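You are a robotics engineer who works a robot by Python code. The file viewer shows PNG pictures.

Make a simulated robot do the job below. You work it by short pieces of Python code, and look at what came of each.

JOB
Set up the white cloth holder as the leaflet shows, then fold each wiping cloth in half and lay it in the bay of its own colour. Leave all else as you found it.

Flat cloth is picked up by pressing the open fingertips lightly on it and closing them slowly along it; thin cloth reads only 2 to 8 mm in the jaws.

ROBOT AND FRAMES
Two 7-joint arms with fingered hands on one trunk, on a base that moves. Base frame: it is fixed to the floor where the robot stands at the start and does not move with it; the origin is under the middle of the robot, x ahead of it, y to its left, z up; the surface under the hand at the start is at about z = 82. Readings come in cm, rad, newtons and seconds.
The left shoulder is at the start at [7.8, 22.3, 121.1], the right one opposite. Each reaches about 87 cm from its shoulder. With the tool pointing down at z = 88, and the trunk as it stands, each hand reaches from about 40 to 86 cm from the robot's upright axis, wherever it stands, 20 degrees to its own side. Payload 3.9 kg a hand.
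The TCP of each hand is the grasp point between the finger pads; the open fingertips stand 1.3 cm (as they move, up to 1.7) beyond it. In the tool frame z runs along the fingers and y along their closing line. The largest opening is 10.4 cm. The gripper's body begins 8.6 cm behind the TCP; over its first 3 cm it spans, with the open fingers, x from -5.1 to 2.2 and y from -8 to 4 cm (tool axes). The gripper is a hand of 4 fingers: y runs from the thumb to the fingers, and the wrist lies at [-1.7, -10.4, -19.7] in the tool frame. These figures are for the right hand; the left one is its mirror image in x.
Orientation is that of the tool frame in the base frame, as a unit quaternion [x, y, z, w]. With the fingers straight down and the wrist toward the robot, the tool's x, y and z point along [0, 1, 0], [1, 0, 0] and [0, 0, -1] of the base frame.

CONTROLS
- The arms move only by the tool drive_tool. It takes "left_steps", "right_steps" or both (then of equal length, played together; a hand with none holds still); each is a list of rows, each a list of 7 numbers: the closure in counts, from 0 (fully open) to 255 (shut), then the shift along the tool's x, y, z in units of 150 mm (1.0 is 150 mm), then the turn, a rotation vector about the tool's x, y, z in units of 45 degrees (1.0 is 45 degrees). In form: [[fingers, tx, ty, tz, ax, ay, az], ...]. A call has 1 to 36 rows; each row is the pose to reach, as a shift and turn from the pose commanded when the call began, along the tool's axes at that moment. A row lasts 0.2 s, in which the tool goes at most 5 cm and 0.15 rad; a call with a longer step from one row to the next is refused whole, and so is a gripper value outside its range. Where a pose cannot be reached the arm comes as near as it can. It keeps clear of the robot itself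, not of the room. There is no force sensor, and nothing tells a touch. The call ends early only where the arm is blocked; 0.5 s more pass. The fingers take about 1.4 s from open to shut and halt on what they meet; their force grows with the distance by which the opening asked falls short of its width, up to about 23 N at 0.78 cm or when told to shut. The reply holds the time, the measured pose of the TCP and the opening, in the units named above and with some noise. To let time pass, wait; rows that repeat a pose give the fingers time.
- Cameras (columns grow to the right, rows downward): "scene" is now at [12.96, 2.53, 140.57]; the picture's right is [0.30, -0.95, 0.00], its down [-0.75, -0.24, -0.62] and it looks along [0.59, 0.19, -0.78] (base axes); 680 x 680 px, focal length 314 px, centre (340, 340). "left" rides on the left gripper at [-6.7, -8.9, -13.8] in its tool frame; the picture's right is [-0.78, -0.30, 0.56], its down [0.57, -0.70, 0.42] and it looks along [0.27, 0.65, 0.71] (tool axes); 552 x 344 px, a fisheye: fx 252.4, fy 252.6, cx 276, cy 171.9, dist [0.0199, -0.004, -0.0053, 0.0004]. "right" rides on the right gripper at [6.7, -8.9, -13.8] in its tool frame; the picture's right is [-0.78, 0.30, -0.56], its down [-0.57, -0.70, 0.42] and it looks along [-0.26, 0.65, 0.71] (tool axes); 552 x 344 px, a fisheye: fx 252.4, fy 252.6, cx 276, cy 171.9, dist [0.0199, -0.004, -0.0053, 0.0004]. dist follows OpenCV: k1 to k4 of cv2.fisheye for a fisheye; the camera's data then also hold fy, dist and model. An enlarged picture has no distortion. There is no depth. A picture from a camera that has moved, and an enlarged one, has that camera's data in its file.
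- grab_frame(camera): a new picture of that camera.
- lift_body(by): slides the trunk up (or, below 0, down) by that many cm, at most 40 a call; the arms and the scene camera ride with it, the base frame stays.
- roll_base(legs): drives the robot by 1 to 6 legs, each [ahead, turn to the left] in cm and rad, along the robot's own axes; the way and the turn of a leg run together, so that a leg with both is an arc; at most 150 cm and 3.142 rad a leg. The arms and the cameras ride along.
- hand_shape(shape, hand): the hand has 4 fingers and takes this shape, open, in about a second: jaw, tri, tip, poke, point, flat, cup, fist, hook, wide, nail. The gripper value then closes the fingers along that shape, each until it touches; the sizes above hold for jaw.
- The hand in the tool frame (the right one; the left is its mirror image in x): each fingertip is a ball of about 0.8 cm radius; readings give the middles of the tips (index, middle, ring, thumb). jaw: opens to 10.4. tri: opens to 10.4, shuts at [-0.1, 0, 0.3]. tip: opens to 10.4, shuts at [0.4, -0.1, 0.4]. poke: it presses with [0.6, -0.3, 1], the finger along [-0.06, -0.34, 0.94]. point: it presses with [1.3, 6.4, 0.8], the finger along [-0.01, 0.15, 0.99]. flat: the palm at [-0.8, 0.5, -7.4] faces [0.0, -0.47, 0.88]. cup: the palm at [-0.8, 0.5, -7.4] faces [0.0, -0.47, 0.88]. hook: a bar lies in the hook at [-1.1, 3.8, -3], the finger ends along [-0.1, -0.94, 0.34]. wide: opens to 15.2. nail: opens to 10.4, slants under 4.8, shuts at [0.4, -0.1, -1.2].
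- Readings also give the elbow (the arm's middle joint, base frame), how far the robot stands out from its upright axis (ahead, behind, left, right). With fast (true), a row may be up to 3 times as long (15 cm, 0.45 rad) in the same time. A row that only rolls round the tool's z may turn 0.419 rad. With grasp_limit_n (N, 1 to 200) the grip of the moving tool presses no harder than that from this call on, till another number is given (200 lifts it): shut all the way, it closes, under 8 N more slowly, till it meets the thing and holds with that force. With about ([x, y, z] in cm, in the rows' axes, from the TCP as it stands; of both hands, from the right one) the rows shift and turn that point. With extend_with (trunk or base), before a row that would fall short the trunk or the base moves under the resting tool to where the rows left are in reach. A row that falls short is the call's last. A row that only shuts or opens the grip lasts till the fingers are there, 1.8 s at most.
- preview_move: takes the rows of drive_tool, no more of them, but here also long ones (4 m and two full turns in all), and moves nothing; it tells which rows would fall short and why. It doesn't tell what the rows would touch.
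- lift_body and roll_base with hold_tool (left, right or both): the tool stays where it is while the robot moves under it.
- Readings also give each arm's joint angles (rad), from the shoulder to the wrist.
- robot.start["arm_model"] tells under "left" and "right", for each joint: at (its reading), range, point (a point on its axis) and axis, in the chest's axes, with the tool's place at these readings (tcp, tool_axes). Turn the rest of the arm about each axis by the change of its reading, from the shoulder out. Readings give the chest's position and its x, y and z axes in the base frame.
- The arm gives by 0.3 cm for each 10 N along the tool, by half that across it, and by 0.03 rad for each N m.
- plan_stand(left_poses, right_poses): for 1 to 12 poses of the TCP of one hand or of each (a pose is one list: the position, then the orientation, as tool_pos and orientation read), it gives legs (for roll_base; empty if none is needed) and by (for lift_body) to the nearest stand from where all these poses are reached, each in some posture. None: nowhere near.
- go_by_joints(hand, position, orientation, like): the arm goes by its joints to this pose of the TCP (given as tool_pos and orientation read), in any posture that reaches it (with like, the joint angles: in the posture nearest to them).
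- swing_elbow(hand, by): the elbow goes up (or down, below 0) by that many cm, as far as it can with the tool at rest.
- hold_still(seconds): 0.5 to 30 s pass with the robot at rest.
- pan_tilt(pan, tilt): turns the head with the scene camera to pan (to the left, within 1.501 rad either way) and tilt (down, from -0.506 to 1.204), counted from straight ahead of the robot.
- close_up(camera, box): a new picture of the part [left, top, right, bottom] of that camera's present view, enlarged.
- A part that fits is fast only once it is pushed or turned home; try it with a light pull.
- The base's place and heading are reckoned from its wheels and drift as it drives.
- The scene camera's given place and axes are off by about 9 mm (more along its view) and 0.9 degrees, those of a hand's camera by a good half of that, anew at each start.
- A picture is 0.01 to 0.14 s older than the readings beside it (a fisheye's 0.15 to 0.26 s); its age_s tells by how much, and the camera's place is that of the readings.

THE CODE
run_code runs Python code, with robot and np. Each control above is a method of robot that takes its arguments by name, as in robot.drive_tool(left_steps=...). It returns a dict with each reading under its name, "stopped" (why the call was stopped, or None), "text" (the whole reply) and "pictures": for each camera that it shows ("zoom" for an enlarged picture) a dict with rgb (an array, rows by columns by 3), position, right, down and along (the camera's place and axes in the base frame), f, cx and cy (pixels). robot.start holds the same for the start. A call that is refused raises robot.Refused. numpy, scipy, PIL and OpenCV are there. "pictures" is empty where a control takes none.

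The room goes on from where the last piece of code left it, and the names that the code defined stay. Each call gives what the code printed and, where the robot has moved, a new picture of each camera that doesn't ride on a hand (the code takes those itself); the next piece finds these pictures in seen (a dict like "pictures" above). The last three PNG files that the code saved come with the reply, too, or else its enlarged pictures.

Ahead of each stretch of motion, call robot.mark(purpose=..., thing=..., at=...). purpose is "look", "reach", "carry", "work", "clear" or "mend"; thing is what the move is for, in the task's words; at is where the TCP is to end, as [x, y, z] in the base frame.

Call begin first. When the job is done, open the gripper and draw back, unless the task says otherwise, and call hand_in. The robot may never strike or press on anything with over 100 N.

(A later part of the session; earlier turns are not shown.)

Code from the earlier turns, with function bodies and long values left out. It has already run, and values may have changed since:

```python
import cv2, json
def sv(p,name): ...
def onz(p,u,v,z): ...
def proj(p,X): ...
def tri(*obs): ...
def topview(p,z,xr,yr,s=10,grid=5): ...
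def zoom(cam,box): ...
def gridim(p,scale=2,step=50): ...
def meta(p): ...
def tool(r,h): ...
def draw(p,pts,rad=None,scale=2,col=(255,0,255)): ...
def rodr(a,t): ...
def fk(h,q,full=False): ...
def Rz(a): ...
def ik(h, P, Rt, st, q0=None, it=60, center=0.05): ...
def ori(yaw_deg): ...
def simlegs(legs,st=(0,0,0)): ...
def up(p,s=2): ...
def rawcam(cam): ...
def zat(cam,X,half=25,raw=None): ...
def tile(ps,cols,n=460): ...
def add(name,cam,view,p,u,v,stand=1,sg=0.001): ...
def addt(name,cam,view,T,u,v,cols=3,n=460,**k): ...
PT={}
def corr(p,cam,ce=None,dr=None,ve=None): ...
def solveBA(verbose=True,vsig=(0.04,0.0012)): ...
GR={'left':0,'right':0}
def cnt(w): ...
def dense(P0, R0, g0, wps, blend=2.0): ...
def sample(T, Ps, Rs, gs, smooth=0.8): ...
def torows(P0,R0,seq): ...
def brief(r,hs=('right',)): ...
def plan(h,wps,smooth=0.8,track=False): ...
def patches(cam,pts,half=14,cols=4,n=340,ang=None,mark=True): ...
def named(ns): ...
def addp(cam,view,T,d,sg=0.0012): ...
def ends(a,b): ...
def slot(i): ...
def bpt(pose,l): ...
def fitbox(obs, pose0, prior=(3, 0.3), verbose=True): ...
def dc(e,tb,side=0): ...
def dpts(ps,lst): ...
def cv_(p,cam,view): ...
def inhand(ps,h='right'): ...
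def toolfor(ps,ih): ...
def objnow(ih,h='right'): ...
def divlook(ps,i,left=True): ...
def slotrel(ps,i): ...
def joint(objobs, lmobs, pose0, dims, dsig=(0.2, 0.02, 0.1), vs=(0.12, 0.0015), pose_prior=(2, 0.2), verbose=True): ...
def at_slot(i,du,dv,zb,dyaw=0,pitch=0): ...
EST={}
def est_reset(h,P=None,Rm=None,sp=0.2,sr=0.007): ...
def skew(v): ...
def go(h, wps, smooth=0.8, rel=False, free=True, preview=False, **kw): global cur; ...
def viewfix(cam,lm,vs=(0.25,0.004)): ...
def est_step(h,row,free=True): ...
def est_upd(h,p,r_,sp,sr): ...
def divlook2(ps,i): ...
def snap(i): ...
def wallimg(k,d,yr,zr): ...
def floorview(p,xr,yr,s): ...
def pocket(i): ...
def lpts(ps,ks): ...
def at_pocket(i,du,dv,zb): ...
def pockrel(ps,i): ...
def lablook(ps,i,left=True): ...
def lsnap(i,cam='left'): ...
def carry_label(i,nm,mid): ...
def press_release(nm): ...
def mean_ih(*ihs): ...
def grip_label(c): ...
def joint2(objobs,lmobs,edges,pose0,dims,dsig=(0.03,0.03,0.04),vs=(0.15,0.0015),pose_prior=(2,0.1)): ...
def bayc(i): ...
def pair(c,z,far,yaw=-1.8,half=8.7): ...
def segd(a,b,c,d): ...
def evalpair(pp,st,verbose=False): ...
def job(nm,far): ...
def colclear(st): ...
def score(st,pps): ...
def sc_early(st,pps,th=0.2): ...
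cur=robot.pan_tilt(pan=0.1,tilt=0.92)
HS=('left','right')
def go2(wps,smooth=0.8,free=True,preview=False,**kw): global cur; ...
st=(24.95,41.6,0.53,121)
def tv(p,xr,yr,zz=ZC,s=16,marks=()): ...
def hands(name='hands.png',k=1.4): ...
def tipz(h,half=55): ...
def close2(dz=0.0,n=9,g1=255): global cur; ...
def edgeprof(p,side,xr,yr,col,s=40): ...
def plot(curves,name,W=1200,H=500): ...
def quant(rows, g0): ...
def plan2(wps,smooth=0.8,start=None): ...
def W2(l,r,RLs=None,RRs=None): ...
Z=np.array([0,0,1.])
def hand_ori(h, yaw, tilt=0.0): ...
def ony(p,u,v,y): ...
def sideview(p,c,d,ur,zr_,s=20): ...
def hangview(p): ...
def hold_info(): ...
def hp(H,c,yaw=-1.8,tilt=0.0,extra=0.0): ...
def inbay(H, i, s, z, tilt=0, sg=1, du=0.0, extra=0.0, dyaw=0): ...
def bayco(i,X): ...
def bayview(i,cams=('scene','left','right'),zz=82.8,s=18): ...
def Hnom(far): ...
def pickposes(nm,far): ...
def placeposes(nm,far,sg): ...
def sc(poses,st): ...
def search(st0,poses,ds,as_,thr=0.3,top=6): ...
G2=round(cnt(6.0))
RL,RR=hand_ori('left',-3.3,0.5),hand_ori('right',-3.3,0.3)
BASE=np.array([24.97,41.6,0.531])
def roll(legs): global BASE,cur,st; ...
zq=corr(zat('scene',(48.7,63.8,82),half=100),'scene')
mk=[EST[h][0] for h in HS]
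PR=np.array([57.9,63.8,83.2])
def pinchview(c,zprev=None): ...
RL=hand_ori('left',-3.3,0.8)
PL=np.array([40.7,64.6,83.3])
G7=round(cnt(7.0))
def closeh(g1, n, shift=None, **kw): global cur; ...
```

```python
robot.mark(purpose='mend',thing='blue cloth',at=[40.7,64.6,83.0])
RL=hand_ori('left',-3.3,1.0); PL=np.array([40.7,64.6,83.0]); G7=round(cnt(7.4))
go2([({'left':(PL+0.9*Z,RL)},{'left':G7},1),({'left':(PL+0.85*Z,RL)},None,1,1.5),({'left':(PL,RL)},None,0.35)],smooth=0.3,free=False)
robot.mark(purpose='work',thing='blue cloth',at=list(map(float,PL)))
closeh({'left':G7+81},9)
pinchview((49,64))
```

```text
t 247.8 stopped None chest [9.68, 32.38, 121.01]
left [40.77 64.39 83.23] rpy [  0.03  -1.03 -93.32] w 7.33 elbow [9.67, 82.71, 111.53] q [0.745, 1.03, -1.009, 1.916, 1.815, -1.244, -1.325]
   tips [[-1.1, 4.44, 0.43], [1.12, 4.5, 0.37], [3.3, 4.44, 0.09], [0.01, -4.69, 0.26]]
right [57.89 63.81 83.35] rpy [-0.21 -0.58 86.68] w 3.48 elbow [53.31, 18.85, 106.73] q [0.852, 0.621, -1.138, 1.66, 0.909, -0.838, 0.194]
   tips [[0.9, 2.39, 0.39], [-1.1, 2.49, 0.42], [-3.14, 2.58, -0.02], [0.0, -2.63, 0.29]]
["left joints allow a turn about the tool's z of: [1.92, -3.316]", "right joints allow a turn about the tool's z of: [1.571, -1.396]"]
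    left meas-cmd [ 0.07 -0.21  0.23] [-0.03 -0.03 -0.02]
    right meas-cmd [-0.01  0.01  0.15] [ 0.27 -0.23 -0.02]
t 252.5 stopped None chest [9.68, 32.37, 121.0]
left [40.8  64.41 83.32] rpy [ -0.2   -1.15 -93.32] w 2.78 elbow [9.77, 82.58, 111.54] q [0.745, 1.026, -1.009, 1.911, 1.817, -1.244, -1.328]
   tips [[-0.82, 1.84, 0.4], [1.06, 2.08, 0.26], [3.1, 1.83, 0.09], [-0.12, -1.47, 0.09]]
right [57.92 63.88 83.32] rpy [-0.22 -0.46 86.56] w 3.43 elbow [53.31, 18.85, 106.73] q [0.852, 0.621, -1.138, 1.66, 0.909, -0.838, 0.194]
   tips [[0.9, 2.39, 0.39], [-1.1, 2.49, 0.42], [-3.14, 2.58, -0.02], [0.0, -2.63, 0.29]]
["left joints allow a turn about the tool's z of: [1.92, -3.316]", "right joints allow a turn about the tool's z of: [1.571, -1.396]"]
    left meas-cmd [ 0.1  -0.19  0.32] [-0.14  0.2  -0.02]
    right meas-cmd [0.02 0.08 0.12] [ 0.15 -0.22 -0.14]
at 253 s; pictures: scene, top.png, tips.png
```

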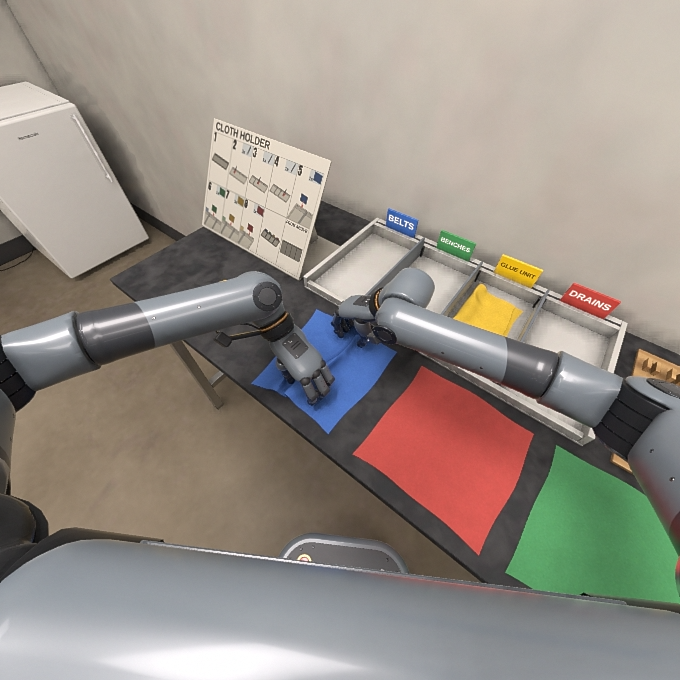

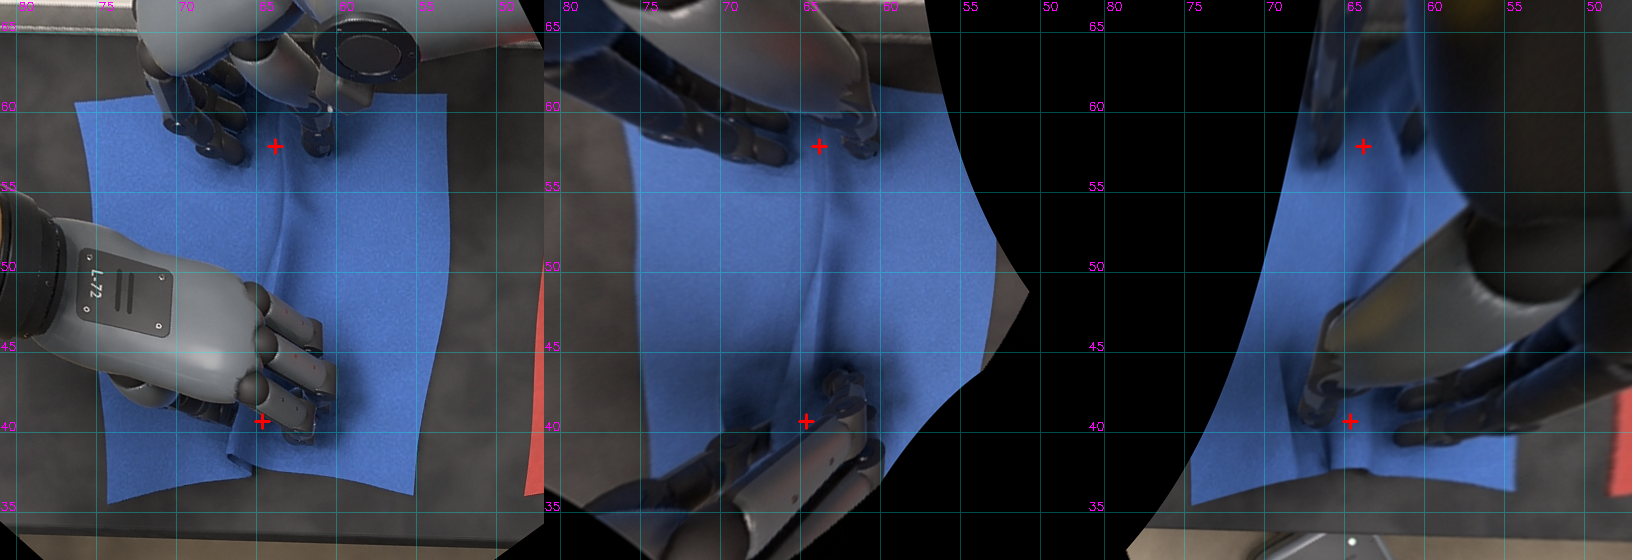

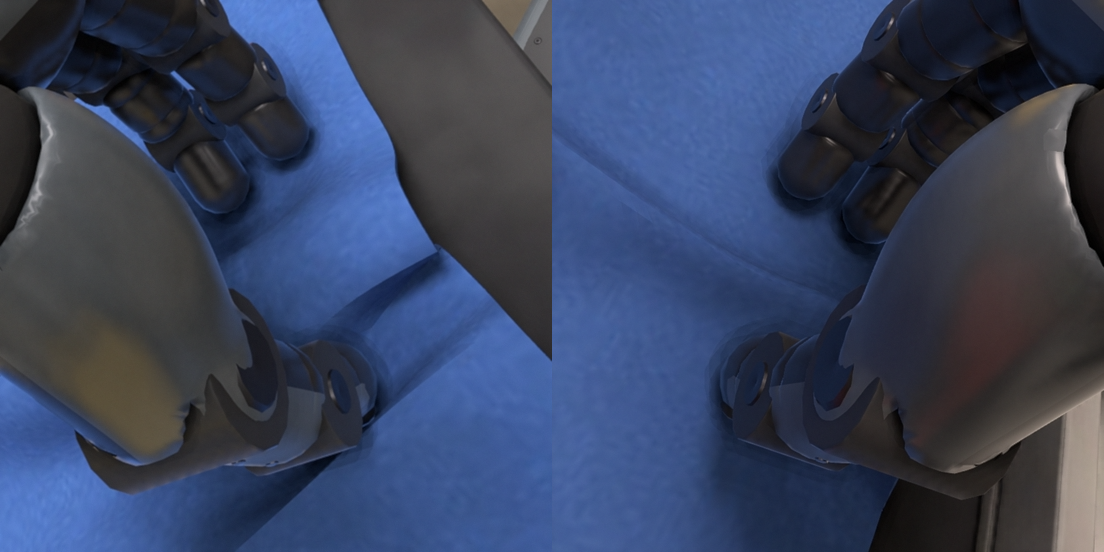

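```python
PR=np.array([57.9,63.8,83.02]); RR=hand_ori('right',-3.3,0.2)
go2([({'right':(PR,RR)},None,0.4)],smooth=0.2,free=False)
closeh({'left':255,'right':255},8,shift={'right':[0,0.7,0],'left':[0,0.15,0.04]})
pinchview((49,64))
```

```text
t 254.3 stopped None chest [9.64, 32.27, 121.02]
left [40.72 64.4  83.36] rpy [  0.02  -0.57 -93.32] w 4.35 elbow [9.53, 82.69, 111.37] q [0.747, 1.03, -1.011, 1.918, 1.81, -1.244, -1.321]
   tips [[-0.93, 2.88, 0.42], [1.06, 2.92, 0.42], [3.17, 2.95, 0.06], [0.05, -3.23, 0.32]]
right [57.88 63.79 83.15] rpy [-0.33 -0.58 86.56] w 3.61 elbow [52.61, 18.6, 107.02] q [0.85, 0.62, -1.138, 1.656, 0.906, -0.836, 0.194]
   tips [[0.9, 2.39, 0.39], [-1.1, 2.49, 0.42], [-3.14, 2.58, -0.02], [0.02, -2.61, 0.21]]
["left joints allow a turn about the tool's z of: [1.92, -3.316]", "right joints allow a turn about the tool's z of: [1.571, -1.396]"]
    left meas-cmd [ 0.02 -0.2   0.36] [ 0.43 -0.04 -0.02]
    right meas-cmd [-0.02 -0.01  0.13] [ 0.36 -0.35 -0.14]
t 294.5 stopped None chest [9.58, 32.23, 121.07]
left [40.78 64.43 83.47] rpy [  0.02  -0.57 -93.32] w 4.02 elbow [10.0, 82.71, 111.29] q [0.747, 1.031, -1.007, 1.916, 1.813, -1.246, -1.325]
   tips [[-0.89, 2.86, 0.39], [1.11, 2.9, 0.37], [3.17, 2.95, 0.06], [0.0, -2.86, 0.33]]
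right [57.94 64.15 83.27] rpy [-0.22 -0.46 86.56] w 0.25 elbow [52.97, 19.31, 106.73] q [0.859, 0.604, -1.14, 1.637, 0.911, -0.838, 0.19]
   tips [[0.87, 0.85, 0.38], [-1.1, 0.94, 0.44], [-3.05, 0.4, -0.07], [-0.06, -0.58, 0.15]]
["left joints allow a turn about the tool's z of: [1.745, -3.316]", "right joints allow a turn about the tool's z of: [1.571, -1.396]"]
    left meas-cmd [ 0.08 -0.32  0.43] [ 0.43 -0.04 -0.02]
    right meas-cmd [ 0.04 -0.35  0.25] [ 0.25 -0.23 -0.14]
at 295 s; pictures: scene, top.png, tips.png
```

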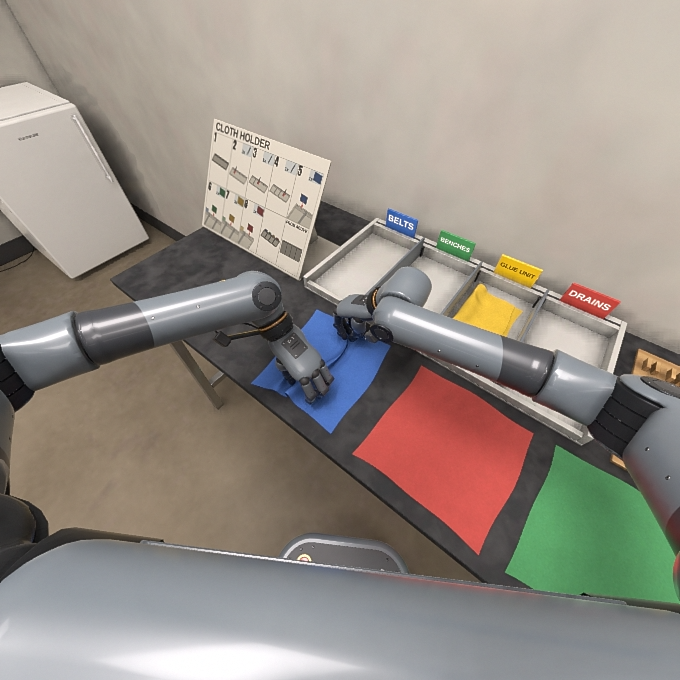

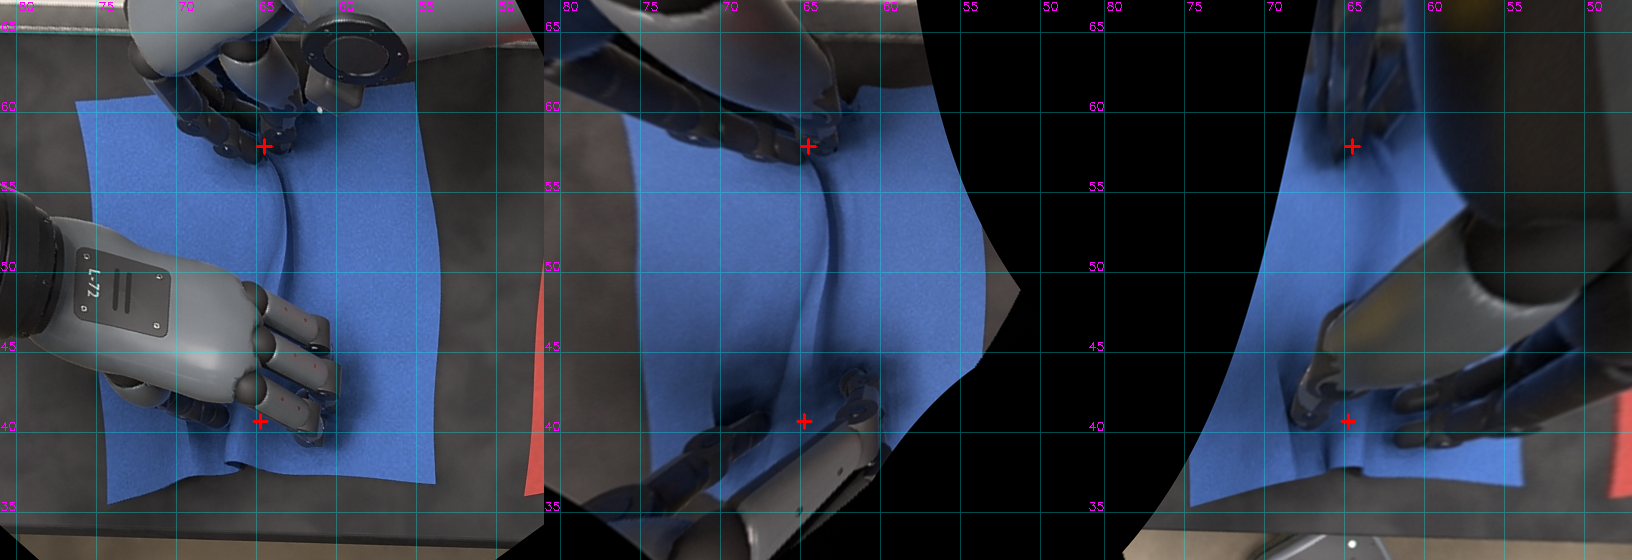

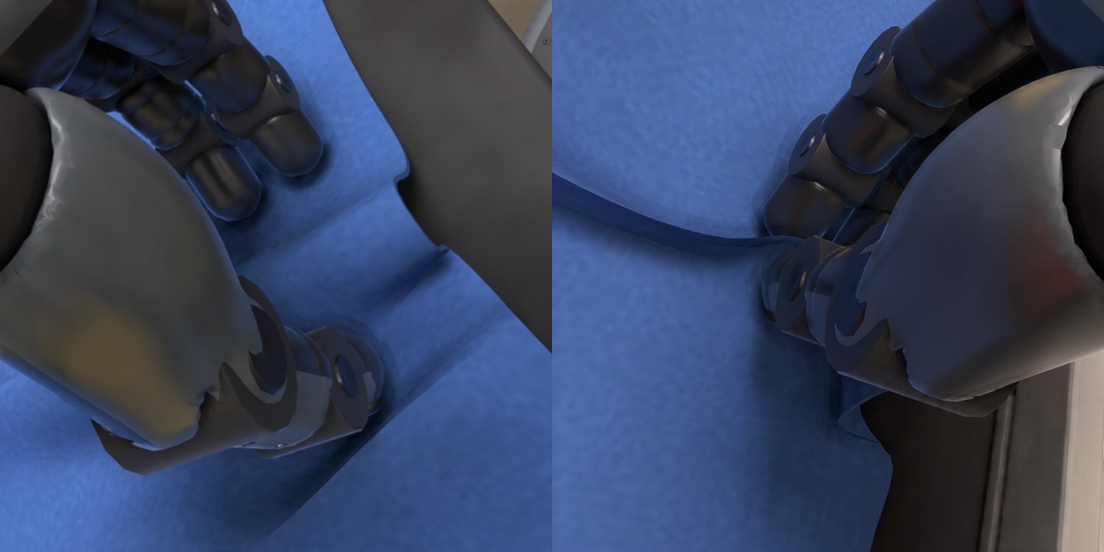

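```python
print(cur['text']); print(GR, G7, EST['left'][0], EST['right'][0])
print([k for k in cur.keys()])
```

```text
clock: 294.5
left_tool_pos: [40.78, 64.43, 83.47]
left_orientation: [1.0, -0.029, 0.0, 0.005]
left_gripper_width: 4.02
left_shape: jaw
left_fingertips: [[-0.89, 2.86, 0.39], [1.11, 2.9, 0.37], [3.17, 2.95, 0.06], [0.0, -2.86, 0.33]]
left_joint angles: [0.747, 1.031, -1.007, 1.916, 1.813, -1.246, -1.325]
left_elbow: [10.0, 82.71, 111.29]
right_tool_pos: [57.94, 64.15, 83.27]
right_orientation: [0.03, 1.0, 0.004, 0.002]
right_gripper_width: 0.25
right_shape: jaw
right_fingertips: [[0.87, 0.85, 0.38], [-1.1, 0.94, 0.44], [-3.05, 0.4, -0.07], [-0.06, -0.58, 0.15]]
right_joint angles: [0.859, 0.604, -1.14, 1.637, 0.911, -0.838, 0.19]
right_elbow: [52.97, 19.31, 106.73]
left joints allow a turn about the tool's z of: [1.745, -3.316]
right joints allow a turn about the tool's z of: [1.571, -1.396]
trunk travel left (down, up): [-66.3, 27.7]
robot x, y, heading: [9.47, 32.83, 0.527]
stands out: [63.5, 23.9, 50.6, 40.1]
chest position: [9.58, 32.23, 121.07]
chest axes: [[0.8649, 0.502, 0.0015], [-0.502, 0.8649, 0.0007], [-0.001, -0.0014, 1.0]]
head pan, tilt: [0.098, 0.922]
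{'left': 255.0, 'right': 255.0} 74 [40.7  64.75 83.04] [57.9  64.5  83.02]
['stopped', 'text', 'clock', 'left_tool_pos', 'left_orientation', 'left_gripper_width', 'left_shape', 'left_fingertips', 'left_joint angles', 'left_elbow', 'right_tool_pos', 'right_orientation', 'right_gripper_width', 'right_shape', 'right_fingertips', 'right_joint angles', 'right_elbow', "left joints allow a turn about the tool's z of", "right joints allow a turn about the tool's z of", 'trunk travel left (down, up)', 'robot x, y, heading', 'stands out', 'chest position', 'chest axes', 'head pan, tilt', 'pictures']
at 295 s; pictures: none, as the robot has not moved
```

```python
PL=np.array([40.7,64.6,83.24])
go2([({'left':(PL,None)},None,0.1)],smooth=0.2,free=False)
pinchview((49,64))
```

```text
t 296.5 stopped None chest [9.61, 32.27, 121.07]
left [40.57 64.43 83.46] rpy [  0.03  -0.92 -93.32] w 4.15 elbow [10.0, 82.71, 111.29] q [0.744, 1.033, -1.005, 1.918, 1.817, -1.246, -1.326]
   tips [[-0.89, 2.86, 0.39], [1.11, 2.9, 0.37], [3.17, 2.95, 0.06], [0.0, -2.96, 0.22]]
right [57.94 64.17 83.27] rpy [-0.22 -0.46 86.56] w 0.25 elbow [52.99, 19.41, 106.52] q [0.86, 0.604, -1.14, 1.637, 0.911, -0.838, 0.19]
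   tips [[0.87, 0.85, 0.38], [-1.1, 0.94, 0.44], [-3.05, 0.4, -0.07], [-0.06, -0.58, 0.15]]
["left joints allow a turn about the tool's z of: [1.745, -3.316]", "right joints allow a turn about the tool's z of: [1.571, -1.396]"]
    left meas-cmd [-0.13 -0.17  0.22] [ 0.08 -0.03 -0.02]
    right meas-cmd [ 0.04 -0.33  0.25] [ 0.25 -0.23 -0.14]
at 297 s; pictures: scene, top.png, tips.png
```

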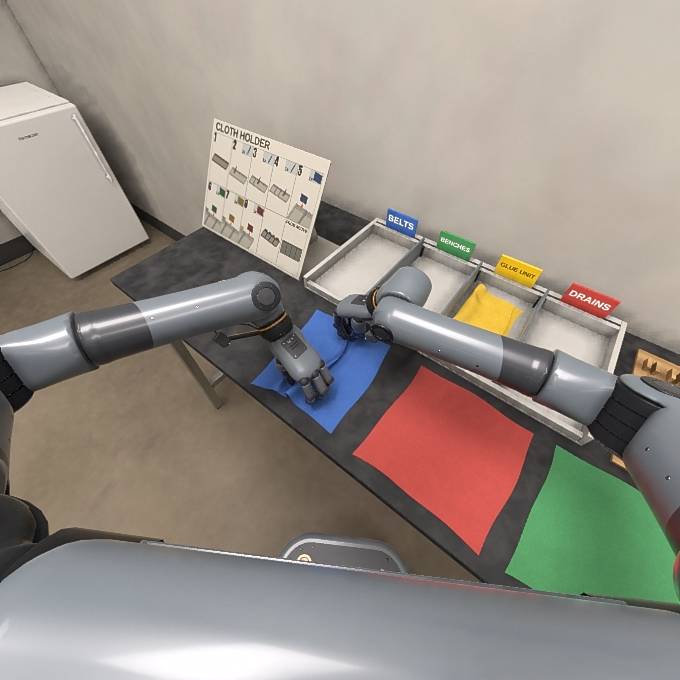

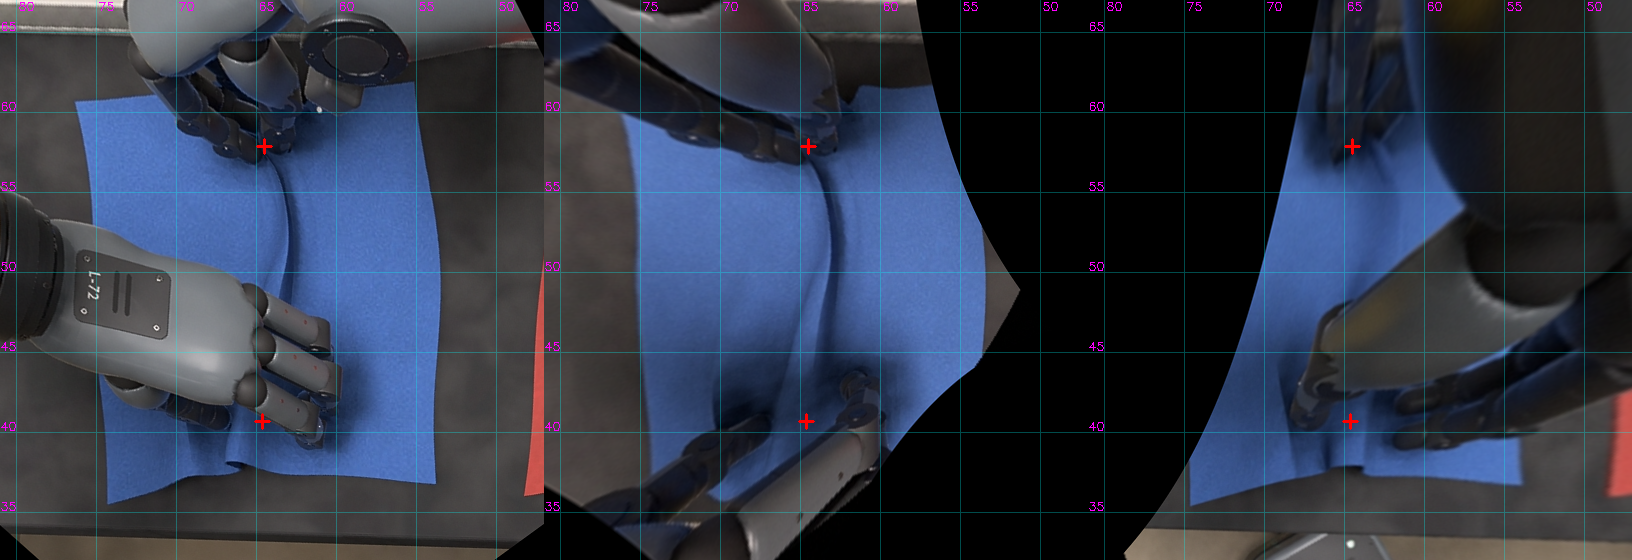

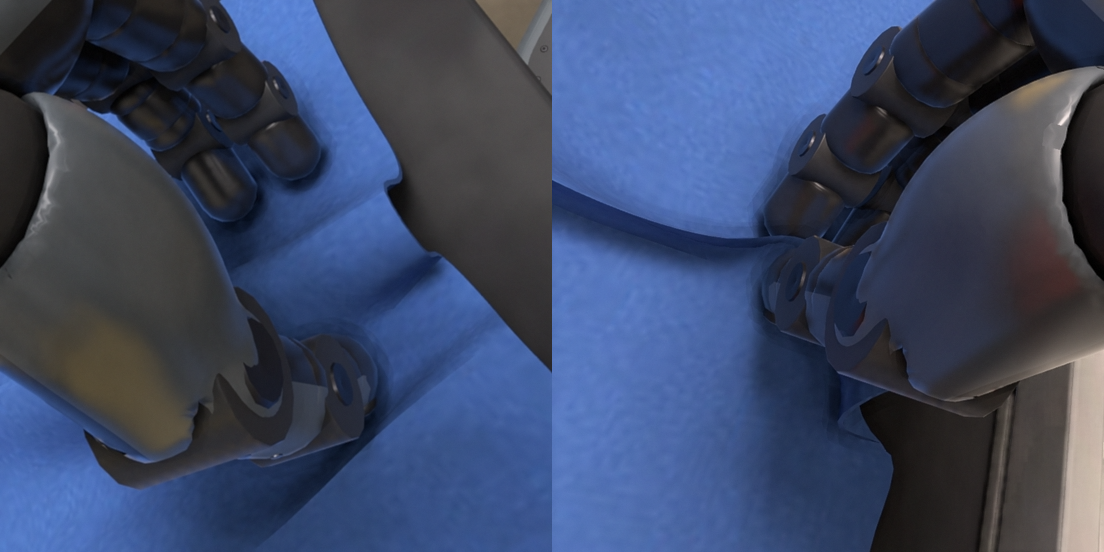

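```python
PL=np.array([40.7,64.6,83.48])
go2([({'left':(PL,None)},None,0.15),({'left':(PL,None)},None,0.1,3)],smooth=0.2,free=False)
pinchview((49,64))
```

```text
t 297.8 stopped None chest [9.61, 32.27, 121.07]
left [40.93 64.53 83.4 ] rpy [  0.03  -0.92 -93.32] w 4.15 elbow [9.94, 82.89, 111.29] q [0.747, 1.03, -1.004, 1.915, 1.819, -1.25, -1.325]
   tips [[-0.89, 2.86, 0.39], [1.11, 2.9, 0.37], [3.17, 2.95, 0.06], [0.0, -2.96, 0.22]]
right [57.94 64.17 83.27] rpy [-0.22 -0.46 86.56] w 0.25 elbow [52.99, 19.41, 106.52] q [0.86, 0.604, -1.14, 1.637, 0.911, -0.838, 0.19]
   tips [[0.87, 0.85, 0.38], [-1.1, 0.94, 0.44], [-3.05, 0.4, -0.07], [-0.06, -0.58, 0.15]]
["left joints allow a turn about the tool's z of: [1.745, -3.316]", "right joints allow a turn about the tool's z of: [1.571, -1.396]"]
    left meas-cmd [ 0.23 -0.07 -0.08] [ 0.08 -0.03 -0.02]
    right meas-cmd [ 0.04 -0.33  0.25] [ 0.25 -0.23 -0.14]
at 300 s; pictures: scene, top.png, tips.png
```

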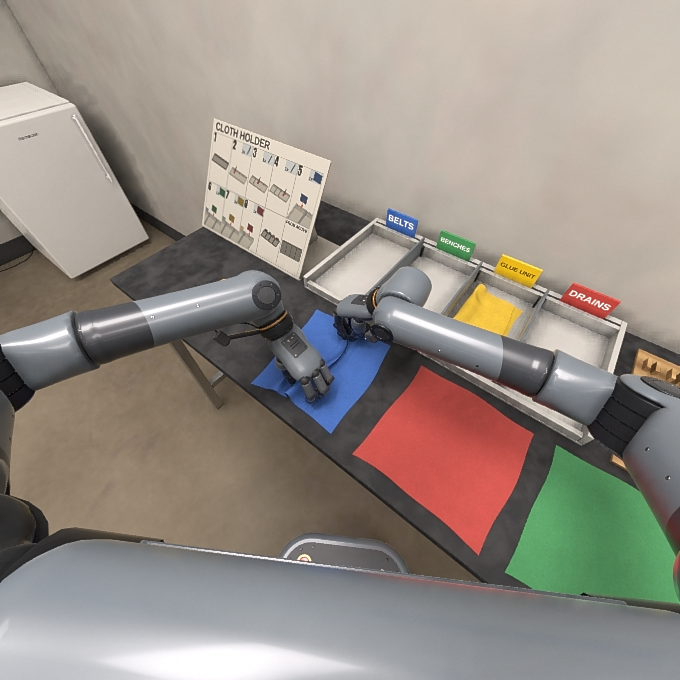

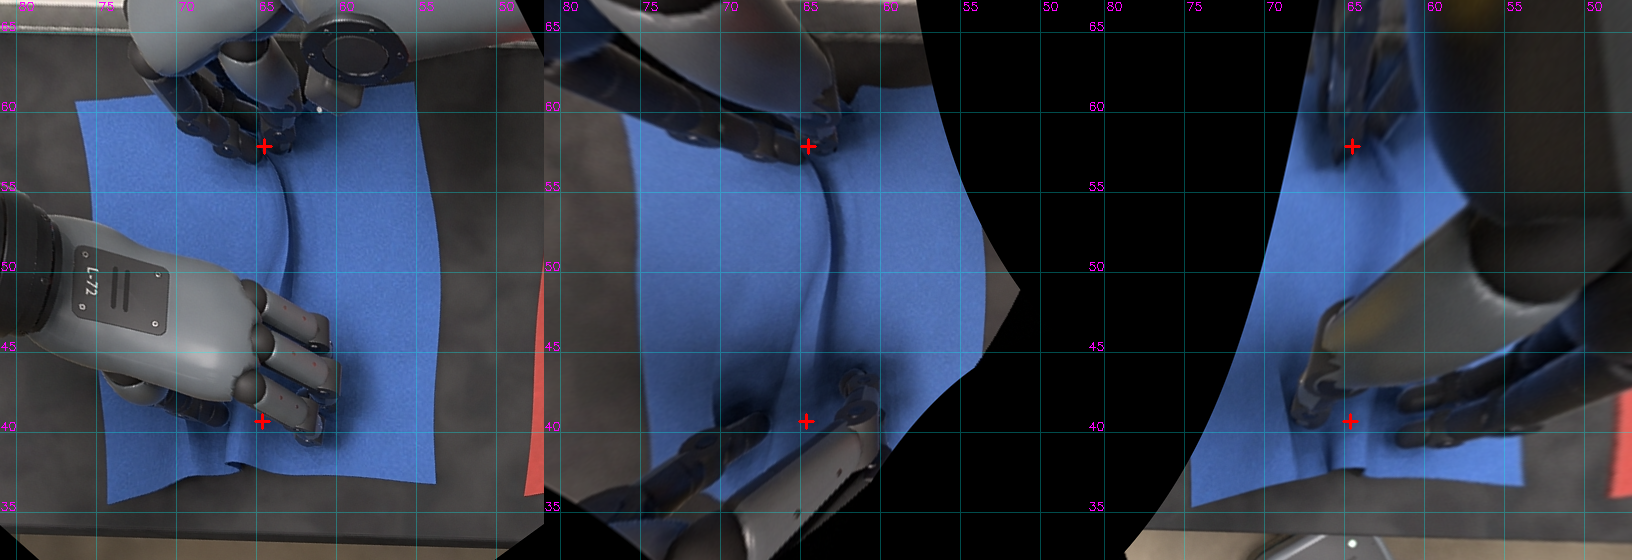

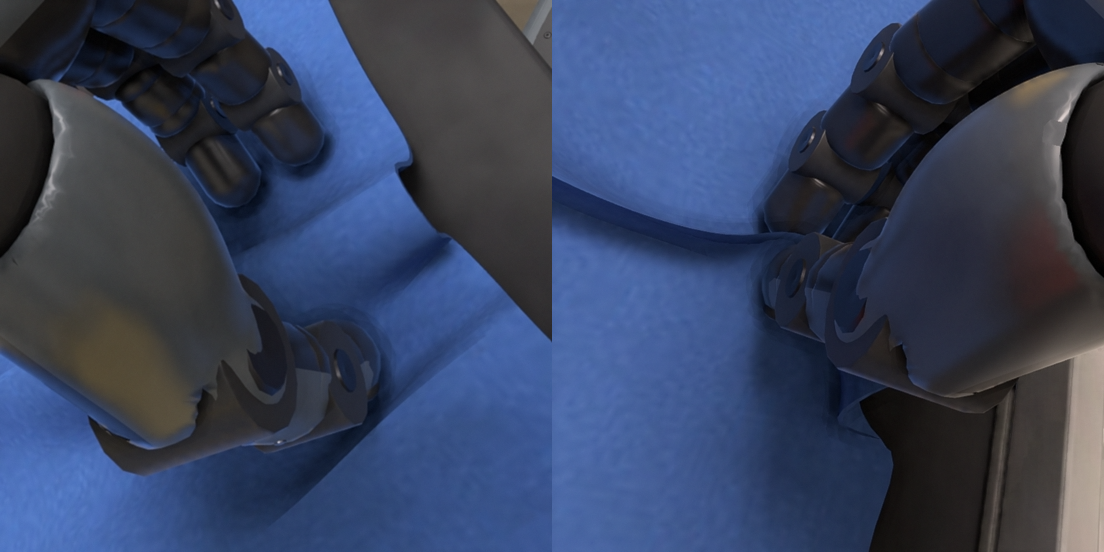

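```python
closeh({'left':round(cnt(5.2))},1)
PL=np.array([40.7,64.6,83.25])
go2([({'left':(PL,None)},None,0.25)],smooth=0.1,free=False)
closeh({'left':255},8)
pinchview((49,64))
```

```text
t 302.4 stopped None chest [9.61, 32.27, 121.07]
left [40.92 64.53 83.4 ] rpy [  0.03  -0.92 -93.32] w 4.99 elbow [9.94, 82.89, 111.29] q [0.747, 1.03, -1.005, 1.915, 1.819, -1.25, -1.325]
   tips [[-1.01, 3.34, 0.37], [1.1, 3.3, 0.42], [3.16, 3.27, 0.12], [-0.07, -3.53, 0.26]]
right [57.94 64.17 83.27] rpy [-0.22 -0.46 86.56] w 0.25 elbow [52.99, 19.41, 106.52] q [0.86, 0.604, -1.14, 1.637, 0.911, -0.838, 0.19]
   tips [[0.87, 0.85, 0.38], [-1.1, 0.94, 0.44], [-3.05, 0.4, -0.07], [-0.06, -0.58, 0.15]]
["left joints allow a turn about the tool's z of: [1.745, -3.316]", "right joints allow a turn about the tool's z of: [1.571, -1.396]"]
    left meas-cmd [ 0.22 -0.07 -0.08] [ 0.08 -0.03 -0.02]
    right meas-cmd [ 0.04 -0.33  0.25] [ 0.25 -0.23 -0.14]
t 303.0 stopped None chest [9.61, 32.27, 121.08]
left [40.83 64.49 83.29] rpy [  0.03  -0.92 -93.32] w 4.99 elbow [9.94, 82.89, 111.29] q [0.745, 1.028, -1.005, 1.911, 1.817, -1.248, -1.326]
   tips [[-1.01, 3.34, 0.37], [1.1, 3.3, 0.42], [3.16, 3.27, 0.12], [-0.07, -3.53, 0.26]]
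right [57.94 64.17 83.27] rpy [-0.22 -0.46 86.56] w 0.25 elbow [52.99, 19.41, 106.52] q [0.86, 0.604, -1.14, 1.637, 0.911, -0.838, 0.19]
   tips [[0.87, 0.85, 0.38], [-1.1, 0.94, 0.44], [-3.05, 0.4, -0.07], [-0.06, -0.58, 0.15]]
["left joints allow a turn about the tool's z of: [1.745, -3.316]", "right joints allow a turn about the tool's z of: [1.571, -1.396]"]
    left meas-cmd [ 0.13 -0.11  0.04] [ 0.08 -0.03 -0.02]
    right meas-cmd [ 0.04 -0.33  0.25] [ 0.25 -0.23 -0.14]
t 305.7 stopped None chest [9.61, 32.27, 121.07]
left [40.8  64.53 83.26] rpy [  0.03  -0.92 -93.32] w 0.87 elbow [9.94, 82.89, 111.29] q [0.745, 1.028, -1.005, 1.911, 1.817, -1.248, -1.328]
   tips [[-0.79, 1.09, 0.34], [1.1, 1.01, 0.29], [3.01, 0.71, 0.0], [0.07, -0.41, -0.05]]
right [57.94 64.18 83.27] rpy [-0.22 -0.46 86.56] w 0.25 elbow [52.99, 19.41, 106.52] q [0.86, 0.604, -1.14, 1.637, 0.911, -0.838, 0.19]
   tips [[0.87, 0.85, 0.38], [-1.1, 0.94, 0.44], [-3.05, 0.4, -0.07], [-0.06, -0.58, 0.15]]
["left joints allow a turn about the tool's z of: [1.745, -3.316]", "right joints allow a turn about the tool's z of: [1.571, -1.396]"]
    left meas-cmd [ 0.1  -0.07  0.01] [ 0.08 -0.03 -0.02]
    right meas-cmd [ 0.04 -0.32  0.25] [ 0.25 -0.23 -0.14]
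at 306 s; pictures: scene, top.png, tips.png
```

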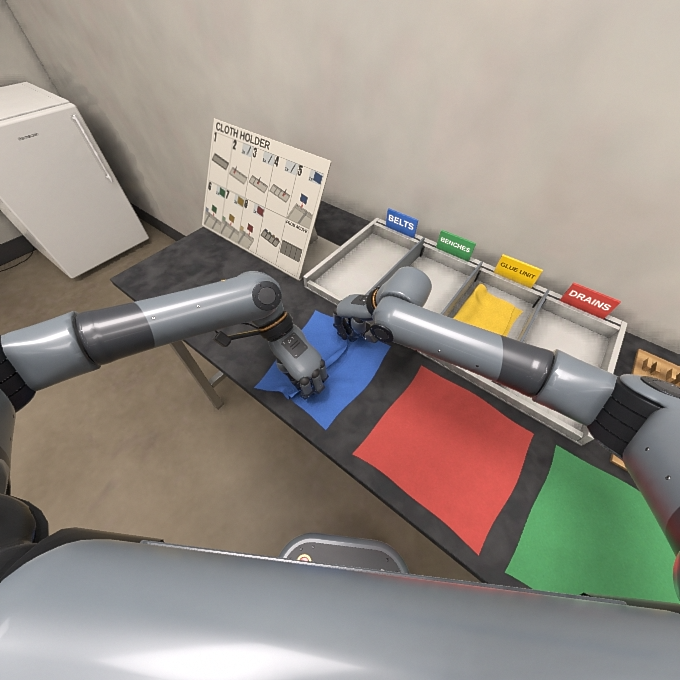

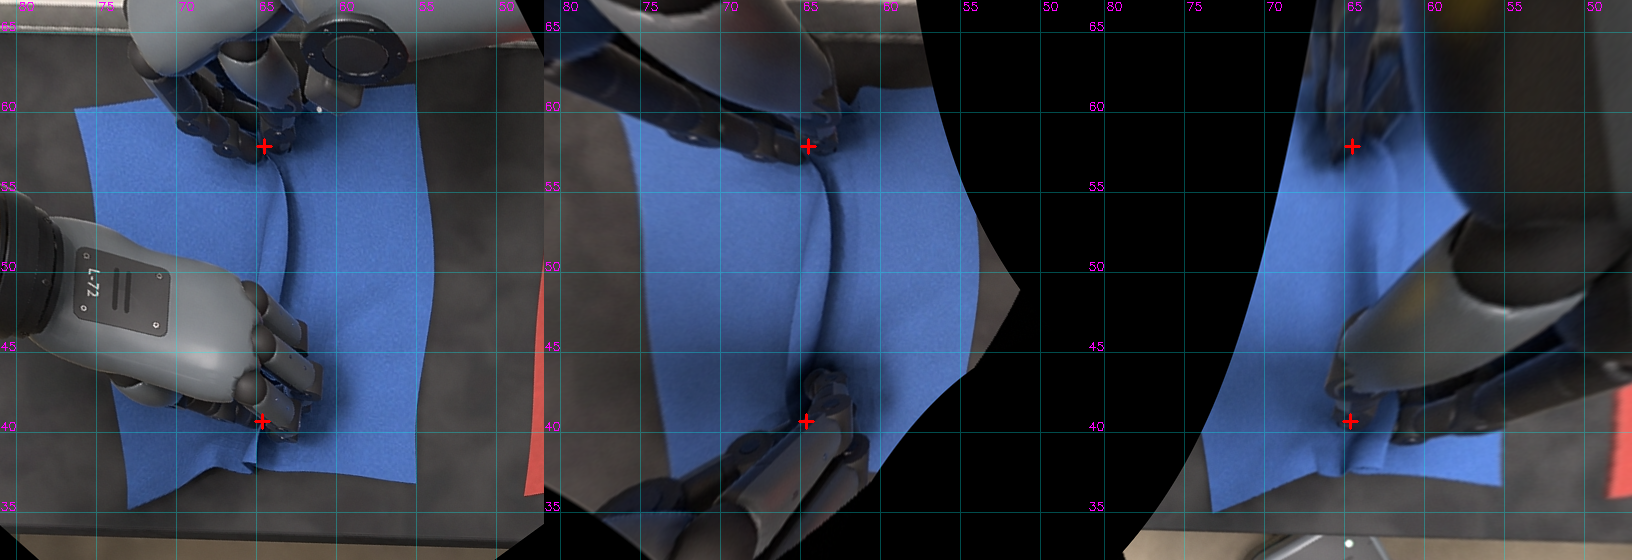

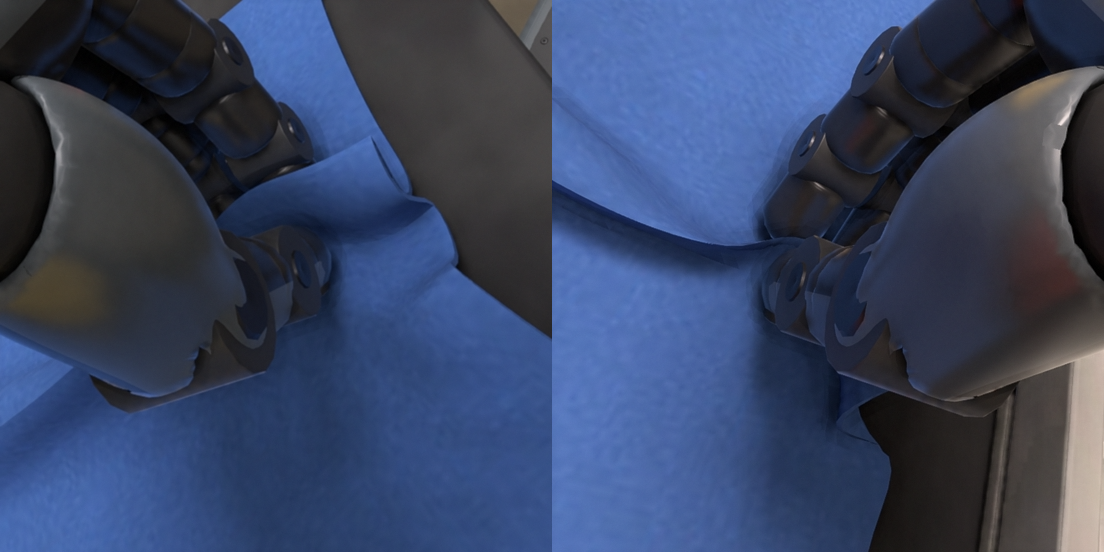

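```python
robot.mark(purpose='work',thing='blue cloth',at=[58.2,64.0,101])
RL,RR=hand_ori('left',-2.0),hand_ori('right',-2.0)
a=np.array([40.7,64.6,0]); b=np.array([57.9,64.2,0])
go2([(W2(a+86*Z,b+86*Z),None,1.0),(W2(a+[-0.1,0,95],b+[0.1,0,95],RL,RR),None,2.0),(W2(a+[-0.1,0,101],b+[0.2,0,101]),None,2.2)],smooth=0.8)
hands()
zs=zat('scene',(49.5,64.4,94),half=100); cs=corr(zs,'scene')
sv(np.hstack([zs['rgb'],cv2.resize(zat('left',(38,64.6,93),half=75)['rgb'],(680,680))]),'z.png')
sv(hangview(cs),'a.png')
```

```text
t 309.6 stopped None chest [9.7, 32.25, 120.96]
left [ 40.71  64.49 101.16] rpy [  0.12  -0.23 -91.83] w 0.61 elbow [8.71, 84.7, 118.9] q [0.946, 1.216, -0.778, 2.096, 2.112, -1.415, -1.096]
   tips [[-0.71, 1.11, 0.36], [1.0, 0.89, 0.29], [2.98, 0.53, -0.02], [0.07, -0.41, -0.05]]
right [ 57.99  64.16 100.9 ] rpy [ 0.12 -0.23 87.71] w 0.16 elbow [56.45, 19.06, 114.42] q [1.079, 0.738, -0.956, 1.85, 1.178, -1.119, 0.236]
   tips [[0.8, 0.87, 0.38], [-1.07, 0.97, 0.4], [-3.05, 0.4, -0.07], [0.05, -0.45, 0.23]]
["left joints allow a turn about the tool's z of: [1.92, -1.047]", "right joints allow a turn about the tool's z of: [1.745, -1.92]"]
    left meas-cmd [ 0.11 -0.11  0.16] [-0.23 -0.11  0.17]
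    right meas-cmd [-0.11 -0.04 -0.1 ] [ 0.23  0.11 -0.29]
at 311 s; pictures: scene, hands.png, z.png, a.png
```

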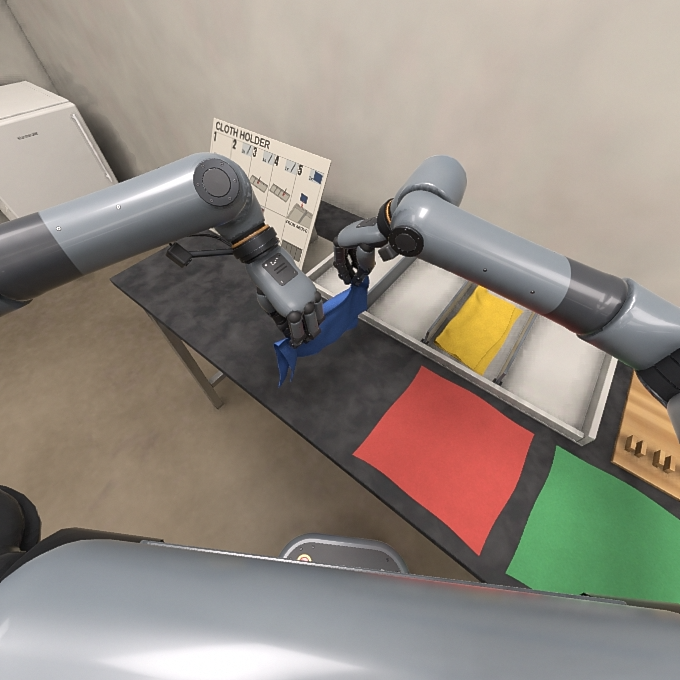

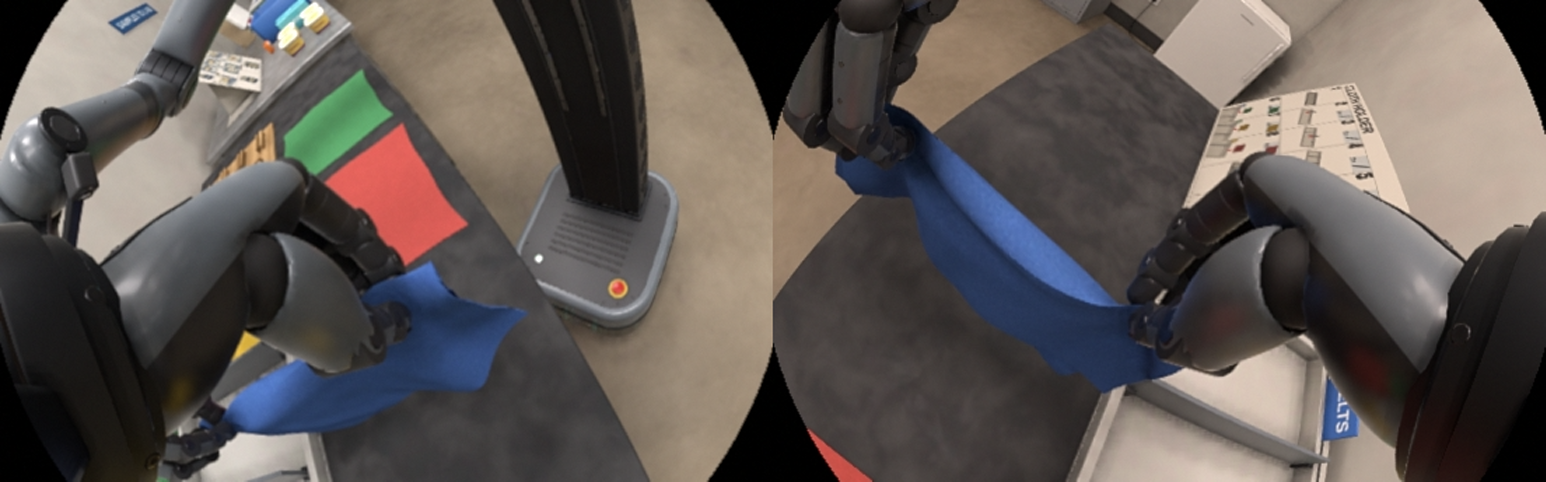

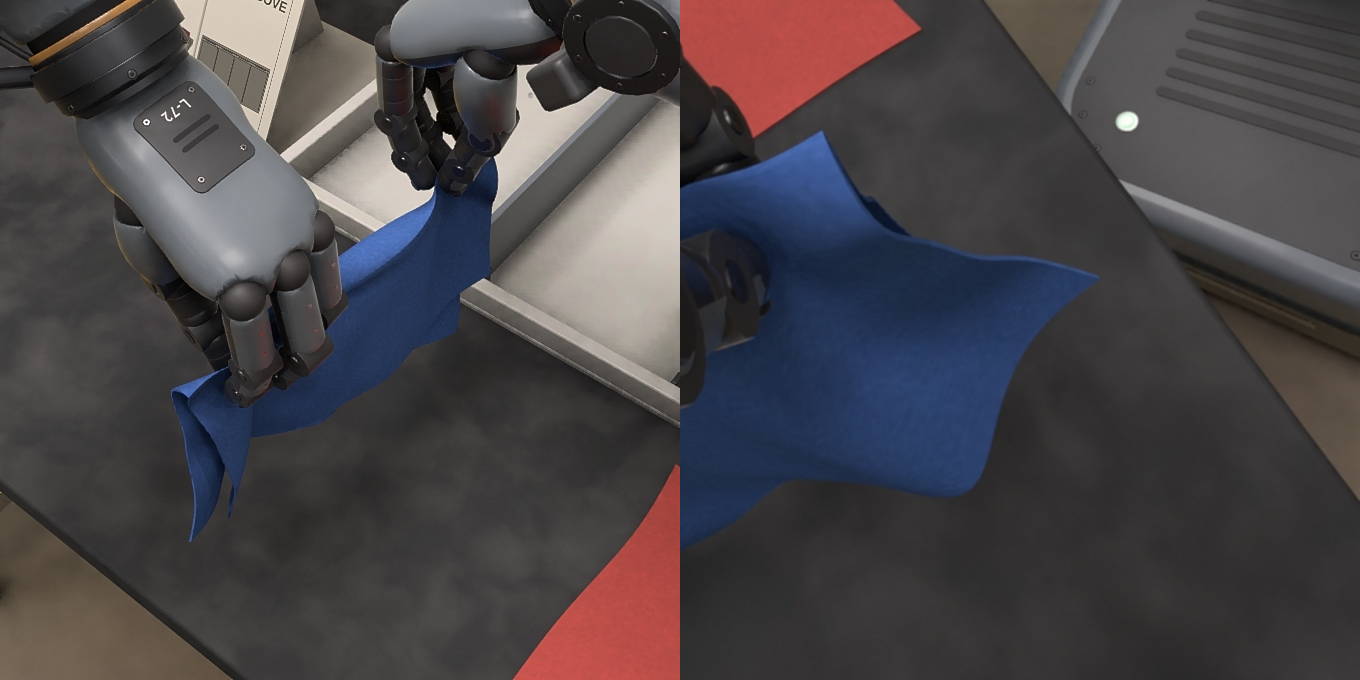

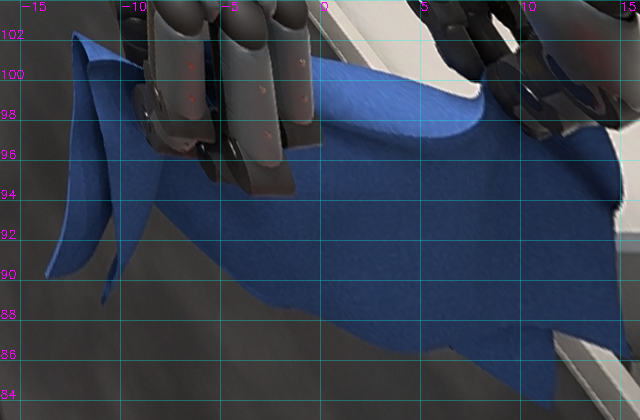

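```python
zl=zat('left',(38,64.6,93),half=75); cl=corr(zl,'left')
print('near back',tri((cs,191,542),(cl,340,225)),'apex',tri((cs,173,391),(cl,116,107)))
H=hold_info(); print(H['far'],H['D'],H['ly'])
fw=17; sh=np.array([np.cos(BASE[2]),np.sin(BASE[2]),0])*fw
du=-0.3
tgt=inbay(H,1,4.0,105.5,du=du); pre={h:(tgt[h][0]-sh,tgt[h][1]) for h in HS}
wp=[(hp(H,[51.5,63.7,105.0],-1.5),None,2.0),(pre,None,3.0)]
go2(wp,smooth=1.2,preview=True)
robot.mark(purpose='carry',thing='blue cloth',at=list(map(float,inbay(H,1,12,85.8,20,du=du)['right'][0])))
go2(wp,smooth=1.2)
roll([(fw,0)])
hands()
print(list(PT.keys()))
```

```text
near back (array([35.53, 64.66, 90.07]), [0.14, 0.14]) apex (array([ 37.09,  64.62, 102.26]), [0.0, 0.0])
right 17.406340340793644 -1.228574763803928
12 every row is in reach
left fingertips at the last pose, as now bent (base frame): [[56.1, 60.0, 105.1], [58.0, 60.1, 105.2], [60.0, 60.4, 105.5], [57.0, 61.4, 105.5]]
right fingertips at the last pose, as now bent (base frame): [[73.8, 61.5, 105.2], [75.7, 61.5, 105.1], [77.6, 60.8, 105.5], [74.5, 60.0, 105.3]]
t 313.5 stopped None chest [9.72, 32.24, 120.93]
left [ 56.82  61.11 105.56] rpy [ -0.11  -0.   -92.41] w 0.61 elbow [24.89, 78.04, 120.02] q [1.311, 0.693, -0.904, 1.445, 2.007, -1.569, -1.103]
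   tips [[-0.71, 1.11, 0.36], [1.0, 0.89, 0.29], [2.98, 0.53, -0.02], [0.07, -0.41, -0.05]]
right [ 74.44  60.53 105.36] rpy [-0.12  0.11 87.36] w 0.16 elbow [56.96, 21.0, 117.99] q [1.218, 0.728, -0.824, 1.321, 1.477, -1.21, -0.269]
   tips [[0.8, 0.87, 0.38], [-1.07, 0.97, 0.4], [-3.05, 0.4, -0.07], [0.05, -0.45, 0.23]]
["left joints allow a turn about the tool's z of: [1.222, -3.665]", "right joints allow a turn about the tool's z of: [1.571, -0.698]"]
    left meas-cmd [-0.2  -0.09  0.06] [0.03 0.13 0.1 ]
    right meas-cmd [ 0.02 -0.12 -0.14] [-0.15 -0.12  0.04]
t 315.6 stopped None chest [24.24, 40.84, 120.98]
left [ 71.33  69.7  105.45] rpy [ -0.11  -0.   -92.29] w 0.61 elbow [39.17, 86.48, 119.7] q [1.309, 0.696, -0.902, 1.449, 2.005, -1.567, -1.103]
   tips [[-0.71, 1.11, 0.36], [1.0, 0.89, 0.29], [2.98, 0.53, -0.02], [0.07, -0.41, -0.05]]
right [ 88.85  69.1  105.12] rpy [-0.12  0.23 87.36] w 0.16 elbow [71.23, 29.32, 118.26] q [1.218, 0.728, -0.826, 1.321, 1.475, -1.208, -0.269]
   tips [[0.8, 0.87, 0.38], [-1.07, 0.97, 0.4], [-3.05, 0.4, -0.07], [0.05, -0.45, 0.23]]
base [24.   40.27  0.53] planned [24.15 41.37  0.53]
   left meas-pred [-0.11  0.98 -0.06]
   right meas-pred [-0.06  0.91 -0.35]
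['B1L', 'B1R', 'B2L', 'B2R', 'BL', 'BR', 'D1ft', 'D1nb', 'D1nt', 'D2ft', 'D2nb', 'D2nt', 'D3ft', 'D3nb', 'D3nt', 'F1L', 'F1R', 'F2L', 'F2R', 'GL', 'GR', 'RL', 'RR', 'YL', 'YR', 'bFL', 'bFR', 'cBL', 'cBR', 'c_bFL', 'c_bFR', 'c_gNR', 'c_rFL', 'c_yFR', 'gFR', 'k0R', 'k1L', 'k1R', 'wFL', 'B3L', 'B3R', 'F3L', 'F3R', 'c_rFR', 'c_yNR', 'B1Rb', 'k2L', 'k2R', 'k3L', 'k3R', 'k4L']
at 316 s; pictures: scene, hands.png
```

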